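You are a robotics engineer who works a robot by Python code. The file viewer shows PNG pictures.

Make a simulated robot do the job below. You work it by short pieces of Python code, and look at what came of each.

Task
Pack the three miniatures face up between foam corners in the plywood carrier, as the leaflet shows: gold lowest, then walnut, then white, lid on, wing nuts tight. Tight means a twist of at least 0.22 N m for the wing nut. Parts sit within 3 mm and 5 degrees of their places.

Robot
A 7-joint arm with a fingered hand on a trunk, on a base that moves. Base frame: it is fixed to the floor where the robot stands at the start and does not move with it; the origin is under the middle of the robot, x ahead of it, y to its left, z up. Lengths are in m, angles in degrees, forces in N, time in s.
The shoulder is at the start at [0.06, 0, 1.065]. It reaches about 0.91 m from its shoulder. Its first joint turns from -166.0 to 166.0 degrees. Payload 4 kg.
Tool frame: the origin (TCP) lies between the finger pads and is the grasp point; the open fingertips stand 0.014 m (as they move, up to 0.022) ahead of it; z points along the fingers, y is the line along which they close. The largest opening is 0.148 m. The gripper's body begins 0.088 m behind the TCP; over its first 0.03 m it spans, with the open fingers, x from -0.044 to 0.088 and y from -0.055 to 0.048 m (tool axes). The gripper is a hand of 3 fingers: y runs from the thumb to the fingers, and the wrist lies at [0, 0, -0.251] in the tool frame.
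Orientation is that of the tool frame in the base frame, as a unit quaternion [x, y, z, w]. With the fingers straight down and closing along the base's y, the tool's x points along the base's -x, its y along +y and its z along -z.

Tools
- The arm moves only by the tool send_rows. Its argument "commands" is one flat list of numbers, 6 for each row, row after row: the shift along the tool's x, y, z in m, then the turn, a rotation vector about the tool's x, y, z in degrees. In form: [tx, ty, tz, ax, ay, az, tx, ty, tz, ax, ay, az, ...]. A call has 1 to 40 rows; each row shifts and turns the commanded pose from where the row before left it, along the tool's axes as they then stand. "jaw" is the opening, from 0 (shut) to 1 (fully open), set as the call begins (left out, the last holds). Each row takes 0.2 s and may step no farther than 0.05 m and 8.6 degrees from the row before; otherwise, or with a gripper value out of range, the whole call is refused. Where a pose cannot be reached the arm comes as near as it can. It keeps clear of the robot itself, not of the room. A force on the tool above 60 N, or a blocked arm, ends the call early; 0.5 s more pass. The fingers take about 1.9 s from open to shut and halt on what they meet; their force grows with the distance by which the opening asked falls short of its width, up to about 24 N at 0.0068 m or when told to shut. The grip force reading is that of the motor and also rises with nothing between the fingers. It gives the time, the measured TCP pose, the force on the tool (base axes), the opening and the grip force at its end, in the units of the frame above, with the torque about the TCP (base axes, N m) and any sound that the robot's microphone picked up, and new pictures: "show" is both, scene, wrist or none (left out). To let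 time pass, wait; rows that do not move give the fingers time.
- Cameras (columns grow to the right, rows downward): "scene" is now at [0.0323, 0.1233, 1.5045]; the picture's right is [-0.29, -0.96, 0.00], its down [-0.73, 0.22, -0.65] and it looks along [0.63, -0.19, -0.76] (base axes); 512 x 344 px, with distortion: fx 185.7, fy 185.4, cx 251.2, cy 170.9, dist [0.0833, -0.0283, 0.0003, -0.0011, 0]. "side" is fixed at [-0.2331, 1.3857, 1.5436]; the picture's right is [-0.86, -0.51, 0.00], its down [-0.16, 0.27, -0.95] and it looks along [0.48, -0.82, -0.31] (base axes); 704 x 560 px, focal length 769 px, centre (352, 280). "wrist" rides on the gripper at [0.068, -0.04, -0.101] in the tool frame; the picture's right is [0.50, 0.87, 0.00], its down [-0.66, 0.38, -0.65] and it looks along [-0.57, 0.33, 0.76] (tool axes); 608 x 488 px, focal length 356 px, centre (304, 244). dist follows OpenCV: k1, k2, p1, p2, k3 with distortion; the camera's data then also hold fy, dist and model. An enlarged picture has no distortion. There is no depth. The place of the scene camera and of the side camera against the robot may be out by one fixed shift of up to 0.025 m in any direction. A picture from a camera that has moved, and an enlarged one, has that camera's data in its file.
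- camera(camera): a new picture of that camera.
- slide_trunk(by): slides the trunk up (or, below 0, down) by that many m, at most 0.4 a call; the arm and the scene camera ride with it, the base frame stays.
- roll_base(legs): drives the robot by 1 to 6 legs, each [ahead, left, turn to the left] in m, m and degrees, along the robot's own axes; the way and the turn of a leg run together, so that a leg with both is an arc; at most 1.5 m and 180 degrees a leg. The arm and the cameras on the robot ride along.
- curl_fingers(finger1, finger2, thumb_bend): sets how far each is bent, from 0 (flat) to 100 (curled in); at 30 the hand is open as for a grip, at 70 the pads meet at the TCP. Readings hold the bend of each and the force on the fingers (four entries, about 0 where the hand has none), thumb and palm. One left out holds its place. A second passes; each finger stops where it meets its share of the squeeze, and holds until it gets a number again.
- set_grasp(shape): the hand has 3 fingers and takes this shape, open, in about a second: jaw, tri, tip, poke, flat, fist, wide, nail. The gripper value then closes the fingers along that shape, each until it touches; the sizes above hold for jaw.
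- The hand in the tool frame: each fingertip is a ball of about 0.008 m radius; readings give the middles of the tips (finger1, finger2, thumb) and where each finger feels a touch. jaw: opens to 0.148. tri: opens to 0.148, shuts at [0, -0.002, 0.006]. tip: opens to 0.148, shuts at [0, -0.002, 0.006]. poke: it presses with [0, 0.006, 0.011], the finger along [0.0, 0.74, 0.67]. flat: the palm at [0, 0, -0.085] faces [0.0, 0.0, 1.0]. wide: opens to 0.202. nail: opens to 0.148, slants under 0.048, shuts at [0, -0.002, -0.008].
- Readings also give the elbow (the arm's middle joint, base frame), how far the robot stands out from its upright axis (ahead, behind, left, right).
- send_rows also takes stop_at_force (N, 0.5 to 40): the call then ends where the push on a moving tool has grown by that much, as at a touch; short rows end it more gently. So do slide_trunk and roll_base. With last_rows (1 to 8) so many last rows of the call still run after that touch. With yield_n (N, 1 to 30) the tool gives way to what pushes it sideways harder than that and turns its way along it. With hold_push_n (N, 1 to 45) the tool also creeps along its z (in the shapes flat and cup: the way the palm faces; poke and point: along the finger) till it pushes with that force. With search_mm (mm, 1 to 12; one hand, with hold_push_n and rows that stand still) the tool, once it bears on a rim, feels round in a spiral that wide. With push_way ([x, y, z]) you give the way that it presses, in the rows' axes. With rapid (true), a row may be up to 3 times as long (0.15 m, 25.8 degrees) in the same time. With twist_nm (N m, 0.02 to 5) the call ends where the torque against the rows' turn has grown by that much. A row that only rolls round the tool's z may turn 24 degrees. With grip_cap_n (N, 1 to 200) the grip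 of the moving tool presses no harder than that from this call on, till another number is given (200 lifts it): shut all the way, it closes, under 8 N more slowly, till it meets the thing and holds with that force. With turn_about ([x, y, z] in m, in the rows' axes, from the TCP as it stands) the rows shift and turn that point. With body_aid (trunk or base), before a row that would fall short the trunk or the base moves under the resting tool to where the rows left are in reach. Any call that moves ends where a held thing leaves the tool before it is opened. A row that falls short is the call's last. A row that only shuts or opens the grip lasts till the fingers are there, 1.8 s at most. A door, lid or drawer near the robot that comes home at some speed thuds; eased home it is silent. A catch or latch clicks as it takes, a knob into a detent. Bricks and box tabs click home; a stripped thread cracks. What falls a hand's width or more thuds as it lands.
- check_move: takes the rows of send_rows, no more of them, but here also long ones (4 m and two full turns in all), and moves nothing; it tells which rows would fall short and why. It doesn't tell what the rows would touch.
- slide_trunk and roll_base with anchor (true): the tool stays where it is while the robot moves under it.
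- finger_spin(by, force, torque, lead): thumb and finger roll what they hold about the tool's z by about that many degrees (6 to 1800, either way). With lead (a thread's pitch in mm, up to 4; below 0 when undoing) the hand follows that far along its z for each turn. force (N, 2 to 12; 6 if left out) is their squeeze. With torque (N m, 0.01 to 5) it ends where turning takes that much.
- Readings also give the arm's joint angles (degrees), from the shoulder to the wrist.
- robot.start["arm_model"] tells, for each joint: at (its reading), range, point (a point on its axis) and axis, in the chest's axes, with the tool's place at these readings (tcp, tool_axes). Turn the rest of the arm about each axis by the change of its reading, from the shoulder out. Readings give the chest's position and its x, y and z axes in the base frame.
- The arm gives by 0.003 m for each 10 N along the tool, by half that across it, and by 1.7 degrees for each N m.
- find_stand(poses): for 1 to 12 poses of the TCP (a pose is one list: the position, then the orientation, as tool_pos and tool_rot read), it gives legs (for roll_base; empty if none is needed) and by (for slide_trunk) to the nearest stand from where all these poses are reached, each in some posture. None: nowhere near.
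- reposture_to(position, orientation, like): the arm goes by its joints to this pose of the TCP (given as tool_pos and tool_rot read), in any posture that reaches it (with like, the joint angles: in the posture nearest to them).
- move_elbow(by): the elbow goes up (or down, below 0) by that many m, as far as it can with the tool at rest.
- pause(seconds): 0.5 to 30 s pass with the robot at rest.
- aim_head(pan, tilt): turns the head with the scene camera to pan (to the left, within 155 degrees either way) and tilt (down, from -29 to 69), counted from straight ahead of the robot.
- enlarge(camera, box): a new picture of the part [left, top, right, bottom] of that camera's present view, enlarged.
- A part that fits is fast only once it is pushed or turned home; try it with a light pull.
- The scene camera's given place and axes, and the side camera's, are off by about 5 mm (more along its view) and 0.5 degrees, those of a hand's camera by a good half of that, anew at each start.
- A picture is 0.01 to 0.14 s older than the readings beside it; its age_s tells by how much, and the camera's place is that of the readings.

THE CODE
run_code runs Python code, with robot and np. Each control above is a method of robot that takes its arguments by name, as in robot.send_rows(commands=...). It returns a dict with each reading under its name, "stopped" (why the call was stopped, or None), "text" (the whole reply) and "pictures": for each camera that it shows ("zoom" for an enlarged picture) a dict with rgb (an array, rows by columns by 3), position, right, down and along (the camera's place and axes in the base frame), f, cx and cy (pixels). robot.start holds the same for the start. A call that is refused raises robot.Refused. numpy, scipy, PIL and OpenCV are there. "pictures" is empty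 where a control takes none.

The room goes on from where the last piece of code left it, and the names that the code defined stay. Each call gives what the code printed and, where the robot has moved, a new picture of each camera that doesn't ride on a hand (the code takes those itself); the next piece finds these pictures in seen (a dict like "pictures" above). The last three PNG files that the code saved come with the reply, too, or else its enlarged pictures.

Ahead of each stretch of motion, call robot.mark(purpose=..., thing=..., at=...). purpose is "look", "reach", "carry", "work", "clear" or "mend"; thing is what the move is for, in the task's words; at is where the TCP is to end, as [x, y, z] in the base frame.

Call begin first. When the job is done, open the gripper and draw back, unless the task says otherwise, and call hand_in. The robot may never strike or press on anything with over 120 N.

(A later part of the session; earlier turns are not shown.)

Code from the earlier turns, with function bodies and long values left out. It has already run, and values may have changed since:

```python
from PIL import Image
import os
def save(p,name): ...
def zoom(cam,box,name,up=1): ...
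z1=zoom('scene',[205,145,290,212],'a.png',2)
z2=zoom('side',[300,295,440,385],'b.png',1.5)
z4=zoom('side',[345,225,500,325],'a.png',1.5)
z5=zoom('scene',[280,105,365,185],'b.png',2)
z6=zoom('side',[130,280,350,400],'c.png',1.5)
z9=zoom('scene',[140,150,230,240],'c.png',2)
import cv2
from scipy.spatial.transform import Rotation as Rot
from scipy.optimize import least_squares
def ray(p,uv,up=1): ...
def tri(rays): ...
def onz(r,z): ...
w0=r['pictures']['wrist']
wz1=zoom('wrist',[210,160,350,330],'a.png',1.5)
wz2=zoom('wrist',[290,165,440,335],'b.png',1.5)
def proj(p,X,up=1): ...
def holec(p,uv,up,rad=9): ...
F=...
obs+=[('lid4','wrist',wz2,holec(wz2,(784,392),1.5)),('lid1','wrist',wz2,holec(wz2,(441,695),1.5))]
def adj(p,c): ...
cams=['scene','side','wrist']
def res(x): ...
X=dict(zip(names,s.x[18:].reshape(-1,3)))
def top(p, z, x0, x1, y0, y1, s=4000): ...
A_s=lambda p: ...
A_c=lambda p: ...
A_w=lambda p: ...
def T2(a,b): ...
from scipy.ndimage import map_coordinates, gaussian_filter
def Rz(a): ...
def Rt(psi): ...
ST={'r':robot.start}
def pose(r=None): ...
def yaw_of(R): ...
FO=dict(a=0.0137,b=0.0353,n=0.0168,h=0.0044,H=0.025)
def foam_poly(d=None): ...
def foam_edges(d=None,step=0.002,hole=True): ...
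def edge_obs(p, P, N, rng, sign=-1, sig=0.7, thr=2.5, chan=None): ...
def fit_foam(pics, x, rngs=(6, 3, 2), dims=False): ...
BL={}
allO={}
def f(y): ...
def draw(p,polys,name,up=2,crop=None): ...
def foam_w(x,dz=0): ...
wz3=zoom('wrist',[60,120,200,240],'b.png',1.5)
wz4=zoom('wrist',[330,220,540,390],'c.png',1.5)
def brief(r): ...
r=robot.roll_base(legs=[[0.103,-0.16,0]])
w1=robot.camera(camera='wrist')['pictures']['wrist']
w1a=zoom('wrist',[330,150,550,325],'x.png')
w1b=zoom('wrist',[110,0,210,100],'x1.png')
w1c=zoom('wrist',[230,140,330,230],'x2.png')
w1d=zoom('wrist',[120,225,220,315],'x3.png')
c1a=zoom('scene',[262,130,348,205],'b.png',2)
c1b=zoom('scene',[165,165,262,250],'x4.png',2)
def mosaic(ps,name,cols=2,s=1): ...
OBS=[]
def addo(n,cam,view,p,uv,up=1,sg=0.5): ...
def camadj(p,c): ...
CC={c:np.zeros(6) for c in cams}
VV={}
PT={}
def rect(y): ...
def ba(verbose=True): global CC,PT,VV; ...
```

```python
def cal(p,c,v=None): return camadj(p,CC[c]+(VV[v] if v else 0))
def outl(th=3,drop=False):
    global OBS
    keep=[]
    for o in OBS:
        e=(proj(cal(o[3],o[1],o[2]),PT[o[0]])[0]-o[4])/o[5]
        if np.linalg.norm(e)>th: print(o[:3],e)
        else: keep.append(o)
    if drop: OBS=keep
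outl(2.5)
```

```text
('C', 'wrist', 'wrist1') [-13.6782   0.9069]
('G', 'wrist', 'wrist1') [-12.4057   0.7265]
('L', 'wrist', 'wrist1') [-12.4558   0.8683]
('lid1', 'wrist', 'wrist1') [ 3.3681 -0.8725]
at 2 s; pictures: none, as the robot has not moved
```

```python
outl(2.5,True);ba(False)
for k in ['C','G','L','lid1']: addo(k,'wrist','wrist1',w1a,holec(w1a,proj(cal(w1a,'wrist','wrist1'),PT[k])[0],1,9))
ba();outl(2.5)
pics=[cal(z1,'scene','scene0'),cal(wz1,'wrist','wrist0'),cal(wz2,'wrist','wrist0'),cal(w1a,'wrist','wrist1'),cal(c1b,'scene','scene1')]
FO.update(a=0.014,b=0.036,n=0.017,h=0.0044)
for k in F:
    x,e,n,O=fit_foam(pics,[*PT[k],BL[k][3]],(3,2,2));BL[k]=x;allO[k]=O;print(k,x,round(e,2),n)
def f(y):
    d=dict(zip('abnh',y));E=foam_edges(d);r=[]
    for k in F:
        R=Rz(BL[k][3]);P=E[:,:3]@R.T+BL[k][:3]
        r+=[((proj(p,P)-q)*n).sum(1)[ok] for p,(q,n,ok) in zip(pics,allO[k])]
    return np.concatenate(r)
print(least_squares(f,[FO[c] for c in 'abnh'],loss='cauchy',f_scale=0.4,x_scale=0.001).x)
print(np.linalg.norm(PT['NL']-PT['FL']),np.linalg.norm(PT['NL']-PT['NR']),np.degrees(np.arctan2(*(PT['FL']-PT['NL'])[[1,0]])))
```

```text
('C', 'wrist', 'wrist1') [-13.6782   0.9069]
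('G', 'wrist', 'wrist1') [-12.4057   0.7265]
('L', 'wrist', 'wrist1') [-12.4558   0.8683]
('lid1', 'wrist', 'wrist1') [ 3.3681 -0.8725]
rms 0.4258743169186989 max 1.8767022435458143
scene [-13.5274 -11.7056 -24.8463   9.1799  -2.8414   3.7518] [3.3432 3.3717 3.2382 2.1068 2.3099 1.8094]
side [ -3.4066 -17.413  -28.1505  -1.0663  -1.3348   0.8014] [4.8045 3.8245 6.2375 1.2584 2.2188 1.2955]
wrist [-1.0729 -1.4508  1.0368 -3.356   2.2691  2.3981] [3.0043 3.0301 2.9891 1.4046 1.7508 1.7494]
scene0 [-0.02  0.04  0.01 -0.23 -0.2   0.13]
scene1 [ 0.02 -0.04 -0.02  0.28  0.18 -0.11]
side0 [-0.   -0.01 -0.01 -0.01 -0.01  0.  ]
wrist0 [-0.12  0.04 -0.06 -0.15 -1.04  0.79]
wrist1 [ 0.11 -0.06  0.07  0.08  1.12 -0.72]
A [0.4557 0.1114 0.9187] [3.18 3.24 3.26]
B [0.4961 0.1213 0.9187] [3.21 3.27 3.26]
C [0.5647 0.121  0.9187] [3.26 3.3  3.26]
D [0.4266 0.0287 0.9187] [3.13 3.17 3.26]
E [0.496  0.0571 0.9187] [3.18 3.21 3.26]
F [0.5589 0.0594 0.9187] [3.23 3.24 3.26]
FL [ 0.7421 -0.3449  1.0008] [3.4  3.21 3.18]
FR [ 0.6801 -0.5102  1.0008] [3.38 3.24 3.18]
G [0.6435 0.059  0.9187] [3.32 3.29 3.26]
H [ 0.4476 -0.01    0.9187] [3.13 3.15 3.26]
I [ 0.5222 -0.0281  0.9187] [3.17 3.16 3.26]
J [ 0.4956 -0.071   0.9188] [3.14 3.13 3.26]
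K [ 0.5641 -0.0712  0.9187] [3.2  3.16 3.26]
L [ 0.633  -0.0881  0.9187] [3.26 3.19 3.26]
NL [ 0.5388 -0.2686  1.0009] [3.14 3.09 3.18]
NR [ 0.4767 -0.4339  1.0008] [3.14 3.11 3.18]
lid1 [0.6595 0.1901 0.9013] [3.4  3.44 3.3 ]
lid2 [0.6598 0.3668 0.9013] [3.51 3.68 3.3 ]
lid3 [0.4426 0.3669 0.9013] [3.32 3.56 3.29]
lid4 [0.4423 0.1904 0.9013] [3.21 3.33 3.29]
A [ 0.4559  0.1113  0.9187 85.131 ] 0.19 265
B [  0.4963   0.1211   0.9187 -90.1852] 0.24 323
C [  0.5647   0.1211   0.9187 -90.1084] 0.22 358
D [0.4268 0.0286 0.9187 0.9167] 0.22 349
E [  0.4962   0.057    0.9187 -90.1645] 0.21 360
F [  0.5591   0.0593   0.9187 -97.2718] 0.22 360
G [   0.6435    0.0591    0.9187 -172.6296] 0.2 360
H [   0.4477   -0.0101    0.9187 -180.9828] 0.2 360
I [ 0.5224 -0.0282  0.9187 -0.6639] 0.19 355
J [  0.4959  -0.0711   0.9188 -90.2706] 0.24 350
K [  0.5643  -0.0712   0.9187 -90.1938] 0.21 313
L [ 0.6331 -0.088   0.9187 11.6437] 0.19 286
[0.0141 0.0362 0.0171 0.0045]
0.21718083839273833 0.17653332863557966 -20.565713651153146
at 2 s; pictures: none, as the robot has not moved
```

```python
FO.update(a=0.014,b=0.036,n=0.017,h=0.0045)
def sdist(P,poly):
    P=np.atleast_2d(P);best=np.full(len(P),9.);nr=np.zeros((len(P),2));ins=np.zeros(len(P),bool);ed=np.zeros(len(P))
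    for i in range(len(poly)):
        a,b=poly[i],poly[(i+1)%len(poly)];L=np.linalg.norm(b-a);t=(b-a)/L
        s_=np.clip((P-a)@t,0,L);q=a+s_[:,None]*t;d=np.linalg.norm(P-q,axis=1);m=d<best
        best[m]=d[m];nr[m]=((P-q)/np.maximum(d,1e-9)[:,None])[m];ed[m]=np.minimum(s_,L-s_)[m]
        ins^=((a[1]>P[:,1])!=(b[1]>P[:,1]))&(P[:,0]<(b[0]-a[0])*(P[:,1]-a[1])/(b[1]-a[1]+1e-12)+a[0])
    return np.where(ins,-best,best),nr,ed
RHO=0.008
def dirs(th): a=np.radians(th+np.array([0,120,240]));return np.stack([np.cos(a),np.sin(a)],1)
def cands():
    out=[];a,b,n=FO['a']+RHO,FO['b']+RHO,FO['n']+RHO
    # finger0 on the notch wall u=n (or face u=b), finger1, finger2 on given lines; solved for centre and radius
    for th,lines,slide in [(45,[(0,n),(0,-a),(1,-a)],0)]+[(t,[(0,n),(0,-a),(1,-a)],1) for t in (30,35)]+[(0,[(0,n),(1,b),(1,-a)],1),(0,[(0,b),(1,b),(1,-a)],1),(180,[(0,-a),(1,-a),(1,b)],1)]+[(t,[(0,n),(1,b),(1,-a)],1) for t in(-5,5)]:
        D=dirs(th);A=np.zeros((3,3));y=np.zeros(3)
        for i,(ax,val) in enumerate(lines): A[i,ax]=1;A[i,2]=D[i,ax];y[i]=val
        x=np.linalg.solve(A,y);T=x[:2]+x[2]*D;d,nr,ed=sdist(T,foam_poly())
        out.append((th,x[:2],x[2],d,np.degrees(np.arccos((nr*D).sum(1))),ed))
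    return out
for c in cands(): print(c)
```

```text
(45, array([0.0051, 0.0051]), np.float64(0.028092698127932348), array([0.008, 0.008, 0.008]), array([45., 15., 15.]), array([0.008 , 0.0236, 0.0236]))
(30, array([0.0015, 0.0051]), np.float64(0.02713546265191241), array([0.0017, 0.008 , 0.008 ]), array([60., 30.,  0.]), array([0.008 , 0.0173, 0.0155]))
(35, array([0.0027, 0.0051]), np.float64(0.027239115710906286), array([0.0038, 0.008 , 0.008 ]), array([55., 25.,  5.]), array([0.008 , 0.0194, 0.0191]))
(0, array([-0.0131,  0.011 ]), np.float64(0.0381051177665153), array([-0.006 ,  0.0198,  0.0198]), array([90.    , 36.2224, 36.2224]), array([0.008, 0.   , 0.   ]))
(0, array([0.0059, 0.011 ]), np.float64(0.0381051177665153), array([0.008, 0.008, 0.008]), array([ 0., 30., 30.]), array([0.006 , 0.0008, 0.0008]))
(180, array([0.0161, 0.011 ]), np.float64(0.038105117766515297), array([0.008 , 0.008 , 0.0198]), array([ 0.    , 30.    , 36.2224]), array([0.025 , 0.0008, 0.    ]))
(-5, array([-0.0131,  0.0093]), np.float64(0.03825067312595352), array([-0.011 ,  0.0172,  0.0225]), array([175.    ,  37.3507,  34.1861]), array([0.011, 0.   , 0.   ]))
(5, array([-0.0131,  0.0127]), np.float64(0.03825067312595351), array([-0.001 ,  0.0225,  0.0172]), array([95.    , 34.1861, 37.3507]), array([0.008, 0.   , 0.   ]))
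at 2 s; pictures: none, as the robot has not moved
```

```python
def mkpath(way,v=0.045,w=8.0,a=0.018,vend=None):
    # way: [(x,y,z,yaw,blend)], first = start. returns list of (pos,yaw) per row
    S=np.array([1,1,1,v/w]);W=[np.array(q[:4],float)*S for q in way];pts=[W[0]]
    for i in range(1,len(W)):
        if i<len(W)-1 and len(way[i])>4 and way[i][4]>0:
            d0=W[i-1]-W[i];d1=W[i+1]-W[i];l0,l1=np.linalg.norm(d0),np.linalg.norm(d1)
            b0=min(way[i][4],l0*(0.9 if i==1 else 0.5));b1=min(way[i][4],l1*(0.9 if i==len(W)-2 else 0.5))
            A_,B_=W[i]+d0/l0*b0,W[i]+d1/l1*b1
            pts+=[(1-t)**2*A_+2*t*(1-t)*W[i]+t*t*B_ for t in np.linspace(0,1,25)]
        else: pts.append(W[i])
    pts=np.array(pts);ds=np.maximum(np.linalg.norm(np.diff(pts[:,:3],axis=0),axis=1),np.abs(np.diff(pts[:,3])))
    keep=np.r_[True,ds>1e-9];pts=pts[keep];s_=np.r_[0,np.cumsum(ds[ds>1e-9])]
    if len(pts)<2: return [(W[-1][:3],W[-1][3]/S[3])]
    N=600;ss=np.linspace(0,s_[-1],N);P=np.stack([np.interp(ss,s_,pts[:,k]) for k in range(4)],1);h=ss[1]
    T=np.gradient(P,h,axis=0);kap=np.linalg.norm(np.gradient(gaussian_filter(T,(max(1,0.004/h),0),mode='nearest'),h,axis=0)[:,:3],axis=1)
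    vm=np.minimum(v,np.sqrt(a/np.maximum(kap,1e-6)));vm[0]=vm[-1]=0
    for i in range(1,N): vm[i]=min(vm[i],np.sqrt(vm[i-1]**2+2*a*h))
    for i in range(N-2,-1,-1): vm[i]=min(vm[i],np.sqrt(vm[i+1]**2+2*(vend or a)*h))
    t=np.r_[0,np.cumsum(2*h/(vm[1:]+vm[:-1]))];n=int(np.ceil(t[-1]));tt=np.linspace(0,t[-1],n+1)[1:]
    Q=np.stack([np.interp(tt,t,P[:,k]) for k in range(4)],1)/S
    return [(q[:3],q[3]) for q in Q]
def torows(p,R,targets):
    rows=[]
    for q,y in targets:
        Rn=Rt(y) if np.isscalar(y) else y
        rows+= [*(R.T@(q-p)),*np.degrees(Rot.from_matrix(R.T@Rn).as_rotvec())];p,R=np.array(q),Rn
    return [float(x) for x in rows]
CMD={}
def sync(r=None):
    p,R=pose(r);CMD['p']=p;CMD['R']=R;CMD['y']=yaw_of(R)
sync()
LOG=[]
def send(targets,**kw):
    r=None
    for i in range(0,len(targets),40):
        tg=targets[i:i+40]
        r=robot.send_rows(commands=torows(CMD['p'],CMD['R'],tg),**kw);ST['r']=r;kw.pop('jaw',None)
        if r['stopped'] or 'hold_push_n' in kw or 'yield_n' in kw: sync(r)
        else:
            q,y=tg[-1];CMD['p']=np.array(q);CMD['R']=Rt(y) if np.isscalar(y) else y;CMD['y']=y if np.isscalar(y) else yaw_of(y)
        LOG.append((dict(CMD),{k:v for k,v in r.items() if k!='pictures'}))
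        if r['stopped']: break
    return r
def go(way,v=0.045,w=8.0,a=0.018,vend=None,still=0,**kw):
    tg=mkpath([(*CMD['p'],CMD['y'])]+list(way),v,w,a,vend);tg+=[tg[-1]]*still
    r=send(tg,**kw);p,R=pose(r)
    print('t',r['time_s'],'n',len(tg),'stop',r['stopped'],'p',p,'err mm',np.round((p-tg[-1][0])*1000,1),'rot err',np.round(np.degrees(Rot.from_matrix(R@Rt(tg[-1][1]).T).as_rotvec()),2),'F',r['ft_force'],'gap',r['finger_gap'],'q',r['joint angles'],'chest',r['chest position'][2])
    return r
def chk(way):
    print(robot.check_move(commands=torows(CMD['p'],CMD['R'],[(np.array(q[:3]),q[3]) for q in way]))['text'])
chk([(0.64,0.055,0.975,-37.6),(0.64,0.055,0.92,-37.6),(0.64,0.05,1.04,-37.6),(0.737,-0.347,1.04,-65),(0.737,-0.347,0.92,-65),(0.737,-0.347,1.04,-65),(0.677,-0.505,1.04,-35),(0.677,-0.505,0.92,-35),(0.677,-0.505,1.05,-35),(0.44,0.11,1.04,-90)])
```

```text
every row is in reach
fingertips at the last pose, as now bent (base frame): [[0.482, 0.181, 1.034], [0.482, 0.039, 1.034], [0.359, 0.11, 1.034]]
at 2 s; pictures: scene, side
```

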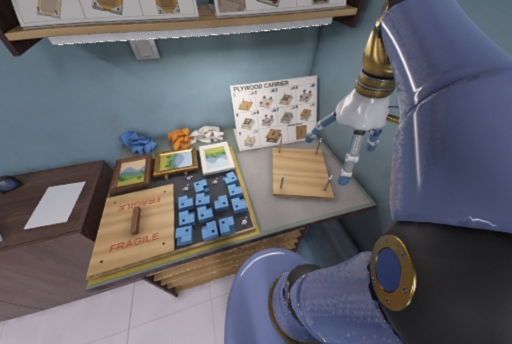

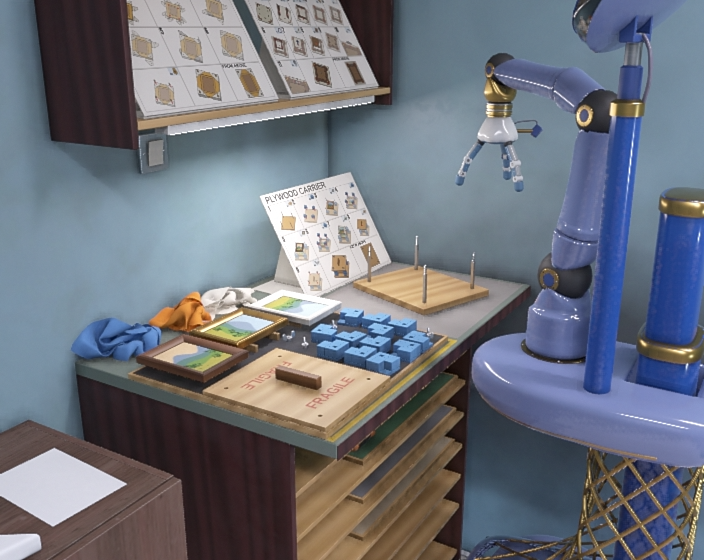

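```python
def grasp_a(x): return x[:3]+Rz(x[3])@[0.0051,0.0051,0]
g=grasp_a(BL['G']);psi=BL['G'][3]+45-270+360
print(g,psi)
robot.mark(purpose='reach',thing='foam corner',at=[float(g[0]),float(g[1]),0.925])
r=go([(g[0],g[1],1.04,psi,0.08),(g[0],g[1],0.965,psi)],jaw=0.35,show='wrist')
print(r['text'])
wG=r['pictures']['wrist'];save(wG,'a.png')
```

```text
[0.6391 0.0534 0.9187] -37.629566039218844
t 5.5 n 15 stop None p [0.6386 0.055  0.9645] err mm [-0.5  1.6 -0.5] rot err [0.18 0.18 0.18] F [-0.5, -0.1, 0.2] gap 0.0524 q [-11.8, 34.5, 18.3, 83.0, -11.1, 64.4, -20.6] chest 1.0644
time_s: 5.5
tool_pos: [0.6386, 0.055, 0.9645]
tool_rot: [0.321, 0.947, 0.001, -0.002]
ft_force: [-0.5, -0.1, 0.2]
wrist_torque: [-0.02, -0.03, -0.04]
finger_gap: 0.0524
gripper_force: 0.0
shape: jaw
bend: [56.0, 56.0, 56.0]
finger forces: [0.0, 0.0, 0.0, 0.1, 0.0, 0.0]
fingertips: [[0.0289, 0.0169, 0.0058], [-0.0281, 0.017, 0.0063], [0.0, -0.0341, 0.0063]]
joint angles: [-11.8, 34.5, 18.3, 83.0, -11.1, 64.4, -20.6]
elbow: [0.3732, -0.1033, 1.323]
joints allow a turn about the tool's z of: [240.0, -180.0]
trunk travel left (down, up): [-0.5, 0.09]
robot x, y, heading: [0.1048, -0.1601, 0.1]
stands out: [0.608, 0.353, 0.319, 0.299]
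chest position: [0.1029, -0.1598, 1.0644]
chest axes: [[1.0, 0.0022, -0.0001], [-0.0022, 1.0, -0.0001], [0.0001, 0.0001, 1.0]]
head pan, tilt: [-16.7, 49.2]
at 6 s; pictures: scene, side, a.png
```

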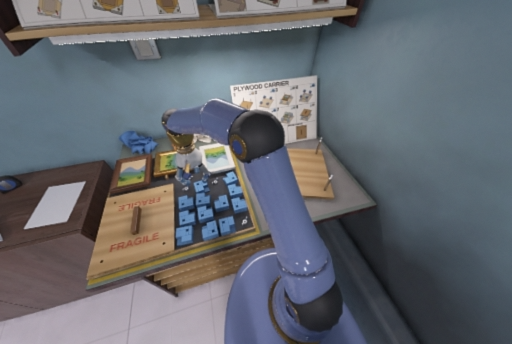

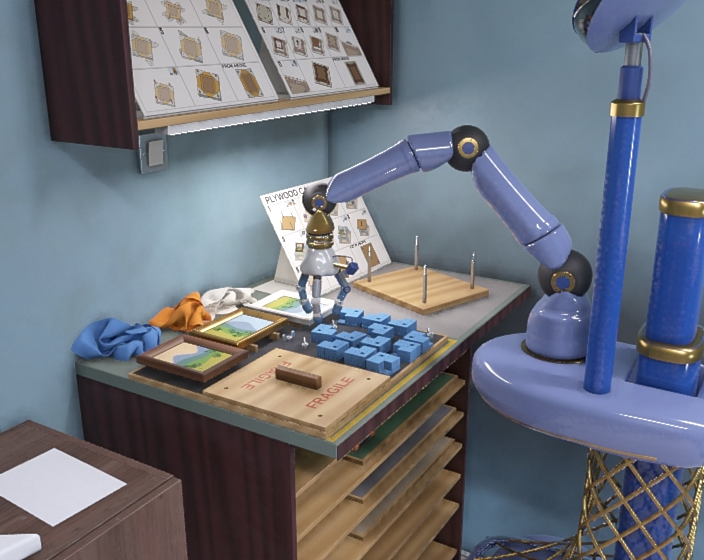

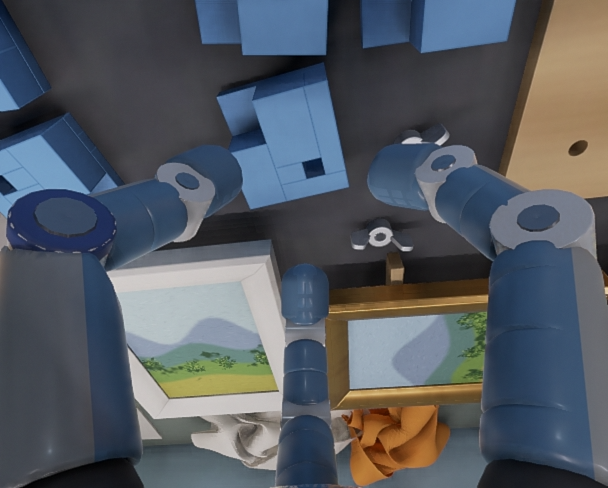

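```python
s2=zoom('side',[270,260,390,355],'a.png',1.5)
c2=zoom('scene',[150,140,235,205],'b.png',2)
def tips(r=None):
    r=r or ST['r'];p,R=pose(r);return p+np.array(r['fingertips'])@R.T
def circ(p,Xc,rad):
    d=Xc-p['position'];d/=np.linalg.norm(d);e1=np.cross(d,[0,0,1.]);e1/=np.linalg.norm(e1);e2=np.cross(d,e1)
    return np.array([Xc+rad*(np.cos(t)*e1+np.sin(t)*e2) for t in np.linspace(0,2*np.pi,32)])
q=cal(s2,'side','side0');draw(q,[circ(q,t,0.008) for t in tips()]+[foam_w(BL[k]) for k in F],'a.png',1.5)
q=cal(c2,'scene','scene1');draw(q,[circ(q,t,0.008) for t in tips()]+[foam_w(BL[k]) for k in F],'b.png',2)
q=cal(wG,'wrist');draw(q,[circ(q,t,0.008) for t in tips()]+[foam_w(BL[k]) for k in 'GFCLK'],'c.png',2)
```

```text
at 6 s; pictures: a.png, b.png, c.png
```

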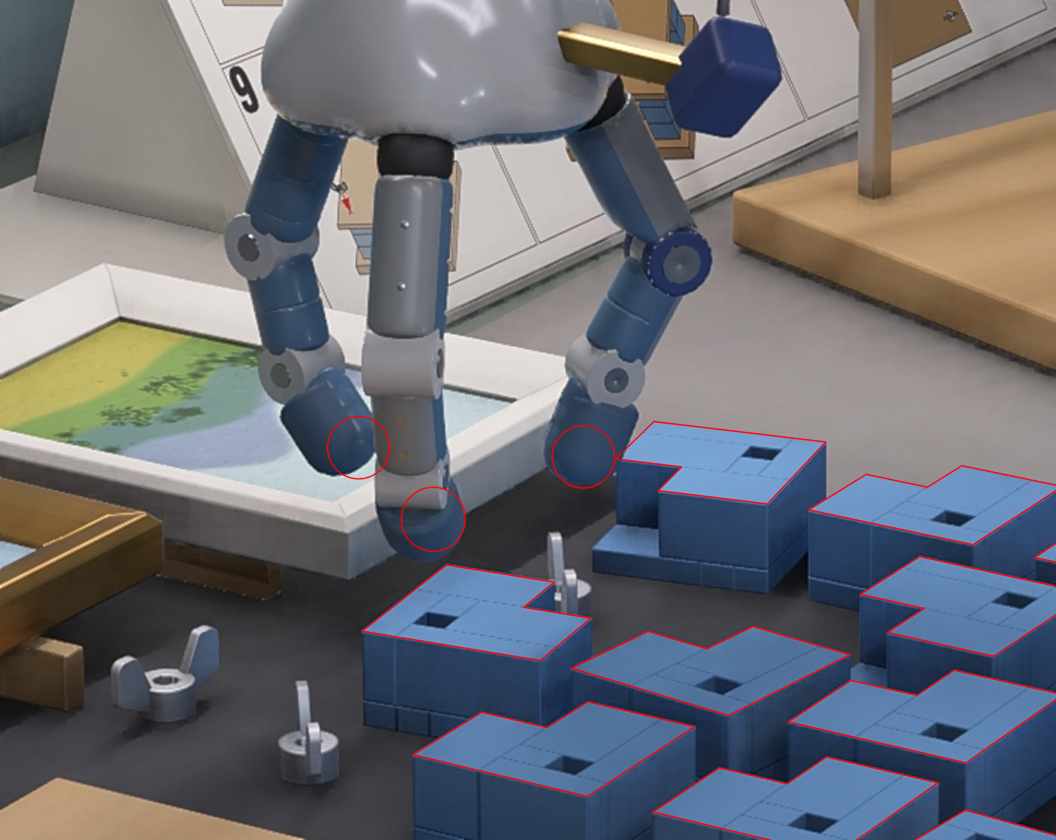

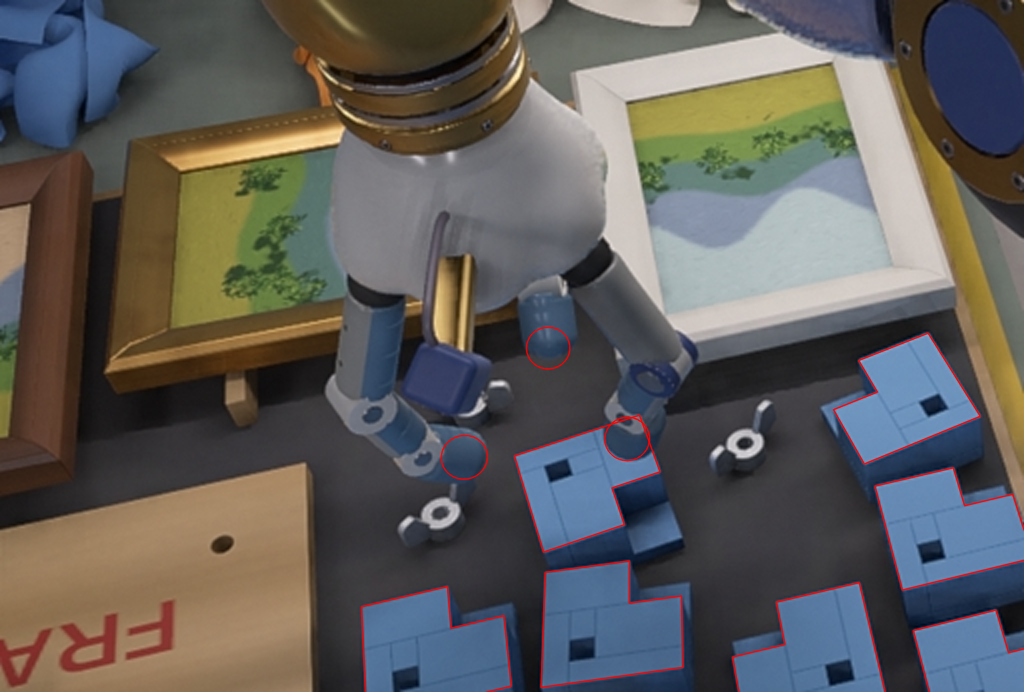

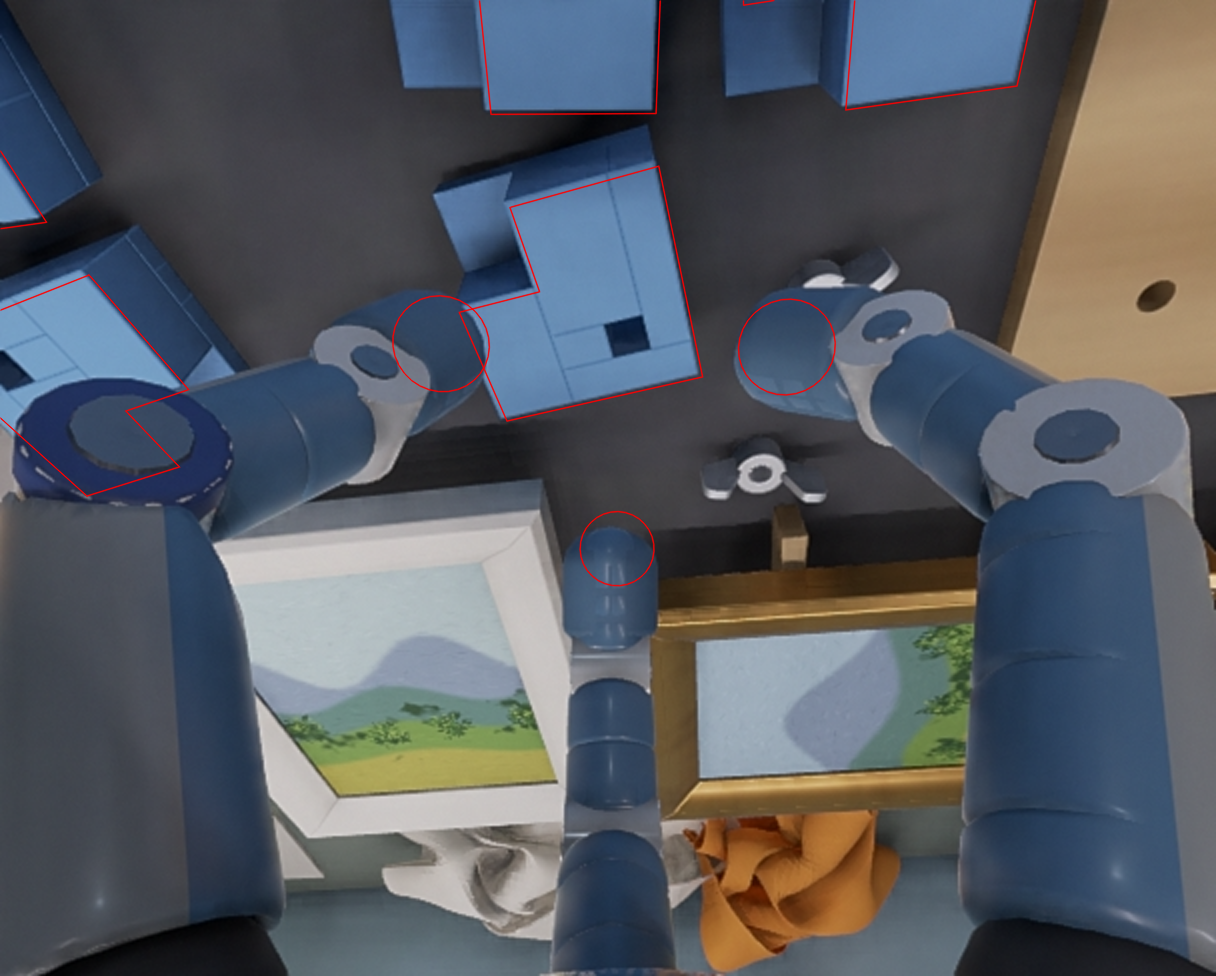

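```python
from scipy.sparse import lil_matrix
# --- general adjustment: objects with pose (x,y,zgroup,theta), edge and point observations
OB={k:dict(x=np.array([BL[k][0],BL[k][1],BL[k][3]/1000]),z='tray') for k in F}
OB['car']=dict(x=np.array([*((PT['NL']+PT['FR'])/2)[:2],-0.02057]),z='stud')
OB['lid']=dict(x=np.array([*((PT['lid1']+PT['lid3'])/2)[:2],0.]),z='lid')
ZG=dict(tray=0.9187,stud=1.0008,lid=0.9013)
DM=dict(a=0.014,b=0.036,n=0.017,h=0.0045,La=0.217,Lb=0.1765)
SG=dict(NL=(-1,1),FL=(1,1),FR=(1,-1),NR=(-1,-1),lid1=(1,-1),lid2=(1,1),lid3=(-1,1),lid4=(-1,-1))
EO=[]   # dict(ob,cam,view,pic,kind,q,n,idx,sg)
for n,c,v,p,uv,sg in OBS:
    if n in SG: EO.append(dict(ob='lid' if n[:3]=='lid' else 'car',cam=c,view=v,pic=p,kind='pt',name=n,q=uv,sg=sg))
def obpose(k): o=OB[k];return np.array([o['x'][0],o['x'][1],ZG[o['z']],o['x'][2]*1000])
def add_foam(k,cam,view,p,rng=3,x=None,mask=None,pc=None):
    x=obpose(k) if x is None else x;E=foam_edges(DM);R=Rz(x[3])
    q,n,ok=edge_obs(pc or cal(p,cam,view if view in VV else None),E[:,:3]@R.T+x[:3],E[:,3:]@R.T,rng,thr=4)
    ok[-16:]&=True
    if mask is not None: ok&=mask(q)
    if ok.sum()>=6: EO.append(dict(ob=k,cam=cam,view=view,pic=p,kind='edge',q=q[ok],n=n[ok],idx=np.nonzero(ok)[0],sg=0.5))
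    return ok.sum()
for k in F:
    for c,v,p in [('scene','scene0',z1),('wrist','wrist0',wz1),('wrist','wrist0',wz2),('wrist','wrist1',w1a),('scene','scene1',c1b),('side','side0',z2)]: add_foam(k,c,v,p,2)
def ba2(verbose=True):
    global CC,VV
    obs_=sorted(set(o['ob'] for o in EO));views=sorted(set(o['view'] for o in EO));zg=sorted(set(OB[k]['z'] for k in obs_));dm=list(DM)
    ix={};x0=[]
    for key,val in [(('c',c),CC[c]) for c in cams]+[(('v',v),VV.get(v,np.zeros(6))) for v in views]+[(('o',k),OB[k]['x']) for k in obs_]+[(('z',z),[ZG[z]]) for z in zg]+[(('d',0),[DM[d] for d in dm])]:
        ix[key]=np.arange(len(x0),len(x0)+len(val));x0+=list(val)
    x0=np.array(x0);ecache={}
    def one(o,x):
        d=tuple(x[ix['d',0]])
        if d not in ecache: ecache[d]=foam_edges(dict(zip(dm,d)))
        D=dict(zip(dm,d));q=camadj(o['pic'],x[ix['c',o['cam']]]+x[ix['v',o['view']]]);y=x[ix['o',o['ob']]];t=np.array([y[0],y[1],x[ix['z',OB[o['ob']]['z']]][0]]);R=Rz(y[2]*1000)
        if o['kind']=='pt':
            s=SG[o['name']];return (proj(q,t+R@[s[0]*D['La']/2,s[1]*D['Lb']/2,0])[0]-o['q'])/o['sg']
        return ((proj(q,ecache[d][o['idx'],:3]@R.T+t)-o['q'])*o['n']).sum(1)/o['sg']
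    W=np.zeros(len(x0))
    for c in cams: W[ix['c',c]]=1/np.repeat((0.003,0.005) if c=='wrist' else (0.02,0.009),3)
    for v in views: W[ix['v',v]]=1/np.repeat((0.0004,0.0008),3)
    x=x0.copy();prior=np.zeros(len(x))
    for it in range(6):
        Hs=np.diag(W**2);g=W**2*(x-prior);rs=[]
        for key,val,sg in EXTRA:
            i=ix[key[:2]][key[2]];Hs[i,i]+=1/sg**2;g[i]+=(x[i]-val)/sg**2
        for o in EO:
            r0=one(o,x);cols=np.r_[ix['v',o['view']],ix['o',o['ob']],ix['z',OB[o['ob']]['z']],ix['d',0]];J=[]
            for c in cols: y=x.copy();y[c]+=1e-6;J.append((one(o,y)-r0)/1e-6)
            J=np.array(J).T;J=np.c_[J[:,:6],J];cols=np.r_[ix['c',o['cam']],cols]
            w=1/(1+(r0/(1.5 if o['kind']=='edge' else 3))**2)*(0.25 if o['kind']=='edge' else 1);Hs[np.ix_(cols,cols)]+=J.T@(J*w[:,None]);g[cols]+=J.T@(w*r0);rs.append(r0);o['res']=r0
        x-=np.linalg.solve(Hs,g)
    sd=np.sqrt(np.diag(np.linalg.inv(Hs)))
    for c in cams: CC[c]=x[ix['c',c]]
    for v in views: VV[v]=x[ix['v',v]]
    for k in obs_: OB[k]['x']=x[ix['o',k]]
    for z in zg: ZG[z]=x[ix['z',z]][0]
    DM.update(zip(dm,x[ix['d',0]]))
    if verbose:
        print('med res',np.median(np.abs(np.concatenate(rs))))
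        print('wrist',CC['wrist']*1000,sd[ix['c','wrist']]*1000)
        for v in views[-8:]: print(v,np.round(VV[v]*1000,2))
        print({k:round(v,4) for k,v in ZG.items()},{k:round(v,5) for k,v in DM.items()},'car',obpose('car'),sd[ix['o','car']]*1000)
EXTRA=[]
for k in 'GFCL': print(add_foam(k,'wrist','wrist2',wG,4))
ba2()
EO=[o for o in EO if o['view']!='wrist2']
for k in 'GFCL': add_foam(k,'wrist','wrist2',wG,2)
EO.append(dict(ob='lid',cam='wrist',view='wrist2',pic=wG,kind='pt',name='lid1',q=holec(wG,(1155,296),2,14),sg=0.5))
ba2()
q1=cal(s2,'side','side0');q3=cal(wG,'wrist','wrist2');pG,RG=pose()
draw(q1,[circ(q1,t,0.008) for t in tips()]+[foam_w(obpose(k)) for k in F],'a.png',1.5,(200,200,800,750))
draw(q3,[circ(cal(wG,'wrist'),t,0.008) for t in tips()]+[foam_w(obpose(k)) for k in 'GFCLK'],'c.png',2,(0,0,1216,700))
```

```text
69
18
16
23
med res 0.12600904373599106
wrist [-1.7894 -1.6596  0.0889 -1.425   4.6532  2.68  ] [1.4246 2.1981 2.4116 0.8245 1.3757 1.5396]
scene0 [-0.06 -0.   -0.06  0.01 -0.1   0.17]
scene1 [ 0.06 -0.    0.05  0.03  0.09 -0.15]
side0 [-0.   -0.01 -0.01 -0.   -0.    0.  ]
wrist0 [-0.47  0.21 -0.06 -0.17 -1.3   1.19]
wrist1 [ 0.43 -0.06 -0.1   0.07  1.11 -0.98]
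wrist2 [ 0.01 -0.18  0.15  0.06  0.31 -0.14]
{'tray': np.float64(0.9194), 'stud': np.float64(1.0015), 'lid': np.float64(0.9023)} {'a': np.float64(0.01409), 'b': np.float64(0.03611), 'n': np.float64(0.01708), 'h': np.float64(0.00447), 'La': np.float64(0.21613), 'Lb': np.float64(0.17625)} car [  0.6073  -0.3895   1.0015 -20.5332] [1.0054 1.0042 0.1159]
med res 0.12575491691920196
wrist [-1.7223 -1.68    0.073  -1.4382  4.5996  2.6444] [1.4223 2.1984 2.4118 0.8206 1.37   1.5339]
scene0 [-0.06 -0.   -0.06  0.01 -0.1   0.17]
scene1 [ 0.06 -0.    0.05  0.03  0.09 -0.15]
side0 [-0.   -0.01 -0.01 -0.   -0.    0.  ]
wrist0 [-0.48  0.21 -0.05 -0.18 -1.26  1.22]
wrist1 [ 0.43 -0.06 -0.1   0.06  1.14 -0.95]
wrist2 [ 0.02 -0.18  0.15  0.08  0.24 -0.2 ]
{'tray': np.float64(0.9194), 'stud': np.float64(1.0015), 'lid': np.float64(0.9023)} {'a': np.float64(0.01409), 'b': np.float64(0.03611), 'n': np.float64(0.01708), 'h': np.float64(0.00447), 'La': np.float64(0.21614), 'Lb': np.float64(0.17624)} car [  0.6072  -0.3895   1.0015 -20.5334] [1.0012 1.0011 0.1159]
at 6 s; pictures: a.png, c.png
```

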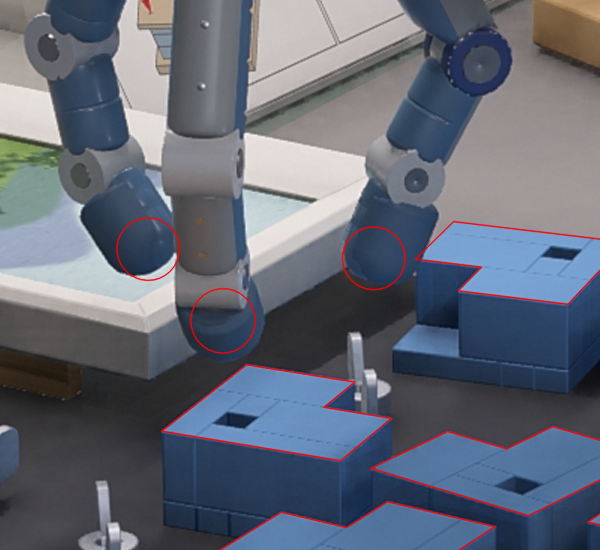

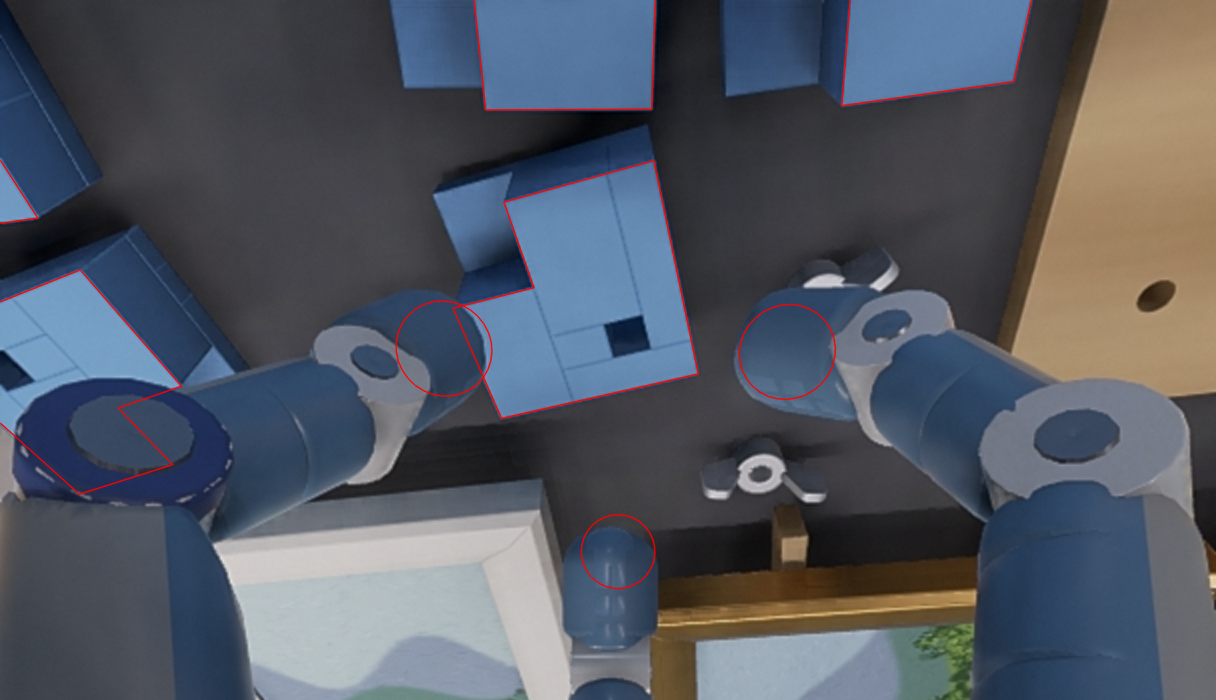

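```python
def Bm(p):
    B=np.stack([p['right'],p['down'],p['along']],1);U,_,Vt=np.linalg.svd(B);return U@Vt
MN=[]
def addmount(p,r):
    global MB,MP
    t,R=pose(r);MN.append((R.T@Bm(p),R.T@(p['position']-t)))
    MB=Rot.from_matrix([m[0] for m in MN]).mean().as_matrix();MP=np.mean([m[1] for m in MN],0)
addmount(w0,robot.start);addmount(wG,ST['r']);addmount(w1,dict(tool_pos=[0.3857,-0.3179,1.2208],tool_rot=[-0.001,1,0,0]))
print(MB.T,MP,[m[1] for m in MN])
def tool_of(p,v=None):
    q=camadj(p,VV[v]) if v else p
    R=Bm(q)@MB.T;return q['position']-R@MP,R
def resync(p,v=None):
    t,R=tool_of(p,v);CMD['p']=t;CMD['R']=R;CMD['y']=yaw_of(R)
resync(wG,'wrist2');print(CMD)
x=obpose('G');g=grasp_a(x);psi=x[3]+45+90
robot.mark(purpose='reach',thing='foam corner',at=[float(g[0]),float(g[1]),0.9184])
r=go([(g[0],g[1],0.945,psi,0.01),(g[0],g[1],ZG['tray']-0.001,psi)],a=0.012,show='wrist')
wG2=r['pictures']['wrist'];save(wG2,'a.png');print(r['finger forces'])
```

```text
[[ 0.5002  0.8659 -0.0006]
 [-0.6548  0.3779 -0.6545]
 [-0.5665  0.3278  0.756 ]] [ 0.0677 -0.0396 -0.1022] [array([ 0.0687, -0.0395, -0.1013]), array([ 0.0672, -0.0394, -0.103 ]), array([ 0.0671, -0.0401, -0.1023])]
{'p': array([0.6392, 0.055 , 0.9652]), 'R': array([[-0.7942,  0.6077, -0.0017],
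       [ 0.6077,  0.7942,  0.0034],
       [ 0.0034,  0.0017, -1.    ]]), 'y': np.float64(-37.420917445461534)}
t 6.6 n 4 stop None p [0.6372 0.0507 0.9187] err mm [ 0.6 -1.6  0.3] rot err [-0.29 -0.14 -0.13] F [-0.7, 0.4, -0.2] gap 0.0524 q [-12.2, 37.2, 17.2, 87.0, -12.5, 57.8, -19.3] chest 1.0644
[0.0, 0.1, 0.0, 0.0, 0.0, 0.0]
at 7 s; pictures: scene, side, a.png
```

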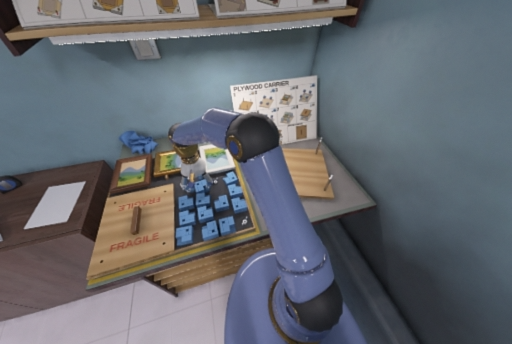

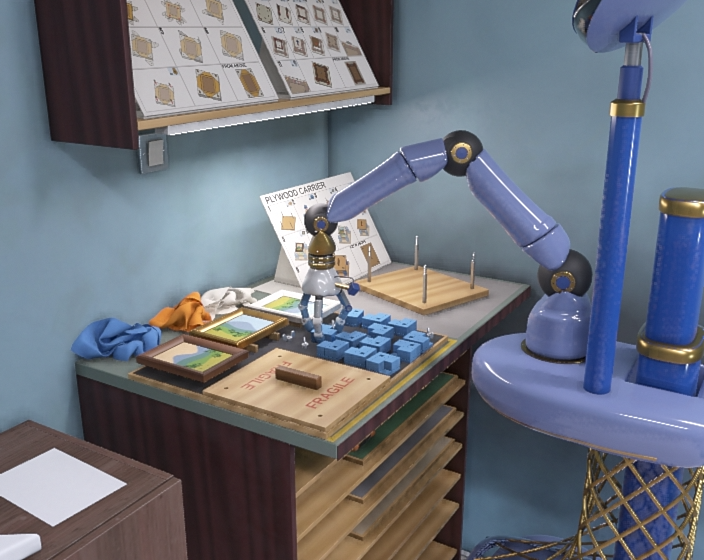

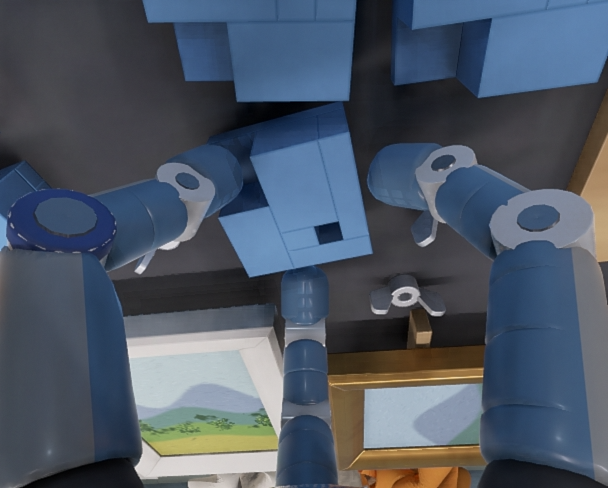

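```python
old=LOG[0][0];tr,Rr=tool_of(wG,'wrist2')
CMD['p']=old['p']+old['R']@Rr.T@(CMD['p']-tr);CMD['R']=old['R']@Rr.T@CMD['R'];CMD['y']=yaw_of(CMD['R'])
print(CMD,'cam-based',tool_of(wG2)[0],'reading',pose()[0])
for k in 'GFC': add_foam(k,'wrist','wrist3',wG2,4)
ba2()
print(tool_of(wG2,'wrist3'),tool_of(wG,'wrist2')[0],old['p'])
x=obpose('G');g=grasp_a(x);print(g)
r=send([(np.array([g[0],g[1],ZG['tray']-0.001]),x[3]+135)],jaw=0.0,grip_cap_n=10,show='wrist')
print(r['text'])
wG3=r['pictures']['wrist'];save(wG3,'a.png')
```

```text
{'p': array([0.6365, 0.0505, 0.9182]), 'R': array([[-0.7892,  0.6141,  0.0017],
       [ 0.6141,  0.7892, -0.0034],
       [-0.0034, -0.0017, -1.    ]]), 'y': np.float64(-37.88778554513026)} cam-based [0.6356 0.051  0.9197] reading [0.6372 0.0507 0.9187]
med res 0.12779558325569385
wrist [-1.0299 -1.349   0.462  -1.3159  4.8373  2.4268] [1.312  2.175  2.3801 0.8051 1.3636 1.5315]
scene0 [-0.04 -0.02 -0.04  0.05 -0.05  0.17]
scene1 [ 0.04  0.01  0.03 -0.01  0.04 -0.15]
side0 [-0.   -0.01 -0.01 -0.   -0.    0.  ]
wrist0 [-0.52  0.22 -0.09 -0.17 -1.36  1.37]
wrist1 [ 0.49 -0.05 -0.09  0.05  1.14 -0.81]
wrist2 [-0.1  -0.65 -0.49  0.49  0.12 -0.16]
wrist3 [ 0.11  0.45  0.68 -0.4   0.23 -0.33]
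{'tray': np.float64(0.9197), 'stud': np.float64(1.0017), 'lid': np.float64(0.9025)} {'a': np.float64(0.01408), 'b': np.float64(0.03608), 'n': np.float64(0.01706), 'h': np.float64(0.00447), 'La': np.float64(0.21593), 'Lb': np.float64(0.17609)} car [  0.607   -0.3884   1.0017 -20.5244] [0.8845 0.9112 0.1158]
(array([0.6365, 0.051 , 0.9195]), array([[-0.79  ,  0.6131,  0.0009],
       [ 0.6131,  0.79  , -0.0042],
       [-0.0033, -0.0027, -1.    ]])) [0.6384 0.055  0.9653] [0.6391 0.0534 0.965 ]
[0.6362 0.0529 0.9197]
time_s: 7.3
tool_pos: [0.637, 0.0533, 0.9181]
tool_rot: [0.323, 0.946, -0.001, 0.002]
ft_force: [0.3, 0.0, 0.3]
wrist_torque: [0.02, -0.03, -0.01]
finger_gap: 0.0393
gripper_force: 0.1
shape: jaw
bend: [59.0, 59.0, 60.0]
finger forces: [0.5, 0.4, 0.1, 0.0, 0.7, 0.1]
fingertips: [[0.0238, 0.014, 0.0061], [-0.0238, 0.0144, 0.0059], [-0.0003, -0.0273, 0.0067]]
touch: [[0.0183, 0.0094, 0.0068], [-0.0191, 0.009, 0.0058], [0.001, -0.0212, 0.0049]]
joint angles: [-12.5, 37.2, 17.2, 86.9, -12.5, 57.8, -19.1]
elbow: [0.3861, -0.0975, 1.3128]
joints allow a turn about the tool's z of: [240.0, -180.0]
trunk travel left (down, up): [-0.5, 0.09]
robot x, y, heading: [0.1048, -0.1601, 0.1]
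stands out: [0.602, 0.353, 0.319, 0.299]
chest position: [0.1029, -0.1598, 1.0644]
chest axes: [[1.0, 0.0022, -0.0001], [-0.0022, 1.0, -0.0001], [0.0001, 0.0001, 1.0]]
head pan, tilt: [-16.7, 49.2]
at 7 s; pictures: scene, side, a.png
```

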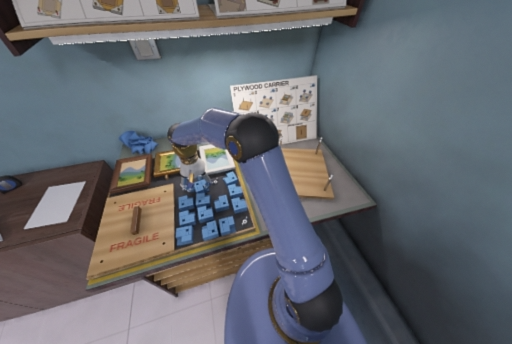

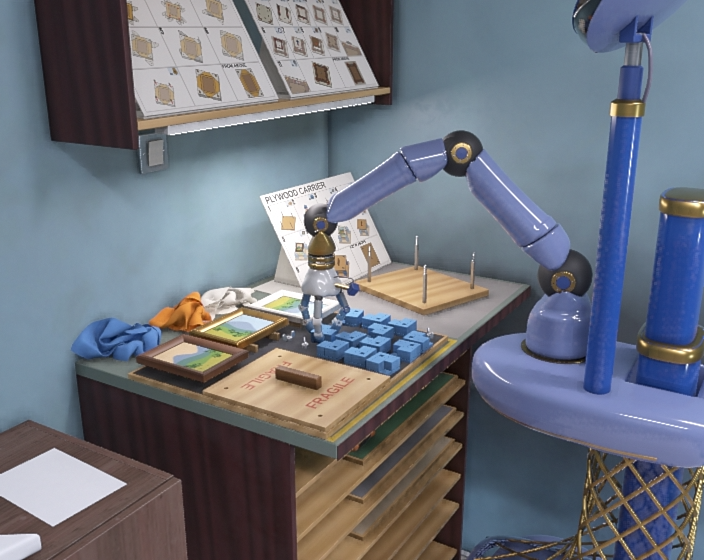

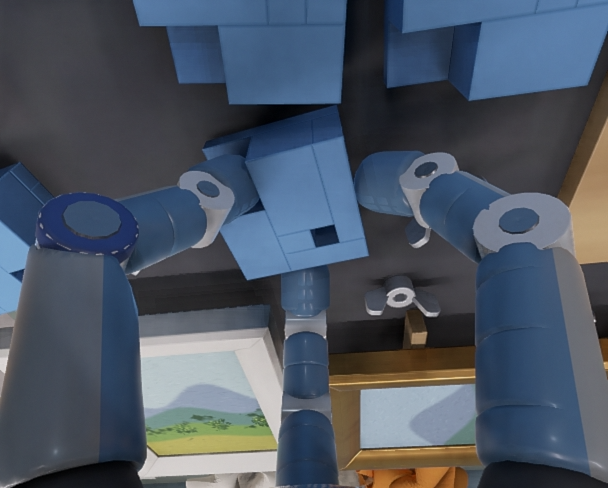

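```python
r=robot.pause(seconds=0.5);ST['r']=r
for k in ['time_s','tool_pos','tool_rot','ft_force','finger_gap','gripper_force','bend','finger forces','fingertips','touch']: print(k,r.get(k))
a1=robot.camera(camera='wrist');wG4=a1['pictures']['wrist'];print(a1.keys())
print(tool_of(wG3),tool_of(wG4),CMD)
```

```text
time_s 7.8
tool_pos [0.637, 0.0534, 0.9181]
tool_rot [0.324, 0.946, -0.001, 0.002]
ft_force [-0.2, 0.3, -0.2]
finger_gap 0.0366
gripper_force 10.2
bend [61.0, 61.0, 60.0]
finger forces [6.1, 5.9, 0.0, 0.1, 6.5, 0.0]
fingertips [[0.0227, 0.0124, 0.0056], [-0.0223, 0.0128, 0.005], [0.0007, -0.024, 0.005]]
touch [[0.0182, 0.0093, 0.005], [-0.0173, 0.0091, 0.0051], [-0.0008, -0.0214, 0.0046]]
dict_keys(['stopped', 'text', 'taken', 'pictures'])
(array([0.6353, 0.0537, 0.9183]), array([[-0.7907,  0.6122,  0.001 ],
       [ 0.6121,  0.7907, -0.0049],
       [-0.0038, -0.0032, -1.    ]])) (array([0.6353, 0.0537, 0.9183]), array([[-0.7907,  0.6122,  0.0011],
       [ 0.6122,  0.7907, -0.0047],
       [-0.0037, -0.003 , -1.    ]])) {'p': array([0.6362, 0.0529, 0.9187]), 'R': array([[-0.7914,  0.6114,  0.    ],
       [ 0.6114,  0.7914,  0.    ],
       [ 0.    ,  0.    , -1.    ]]), 'y': np.float64(-37.68752732255055)}
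at 8 s; pictures: scene, side
```

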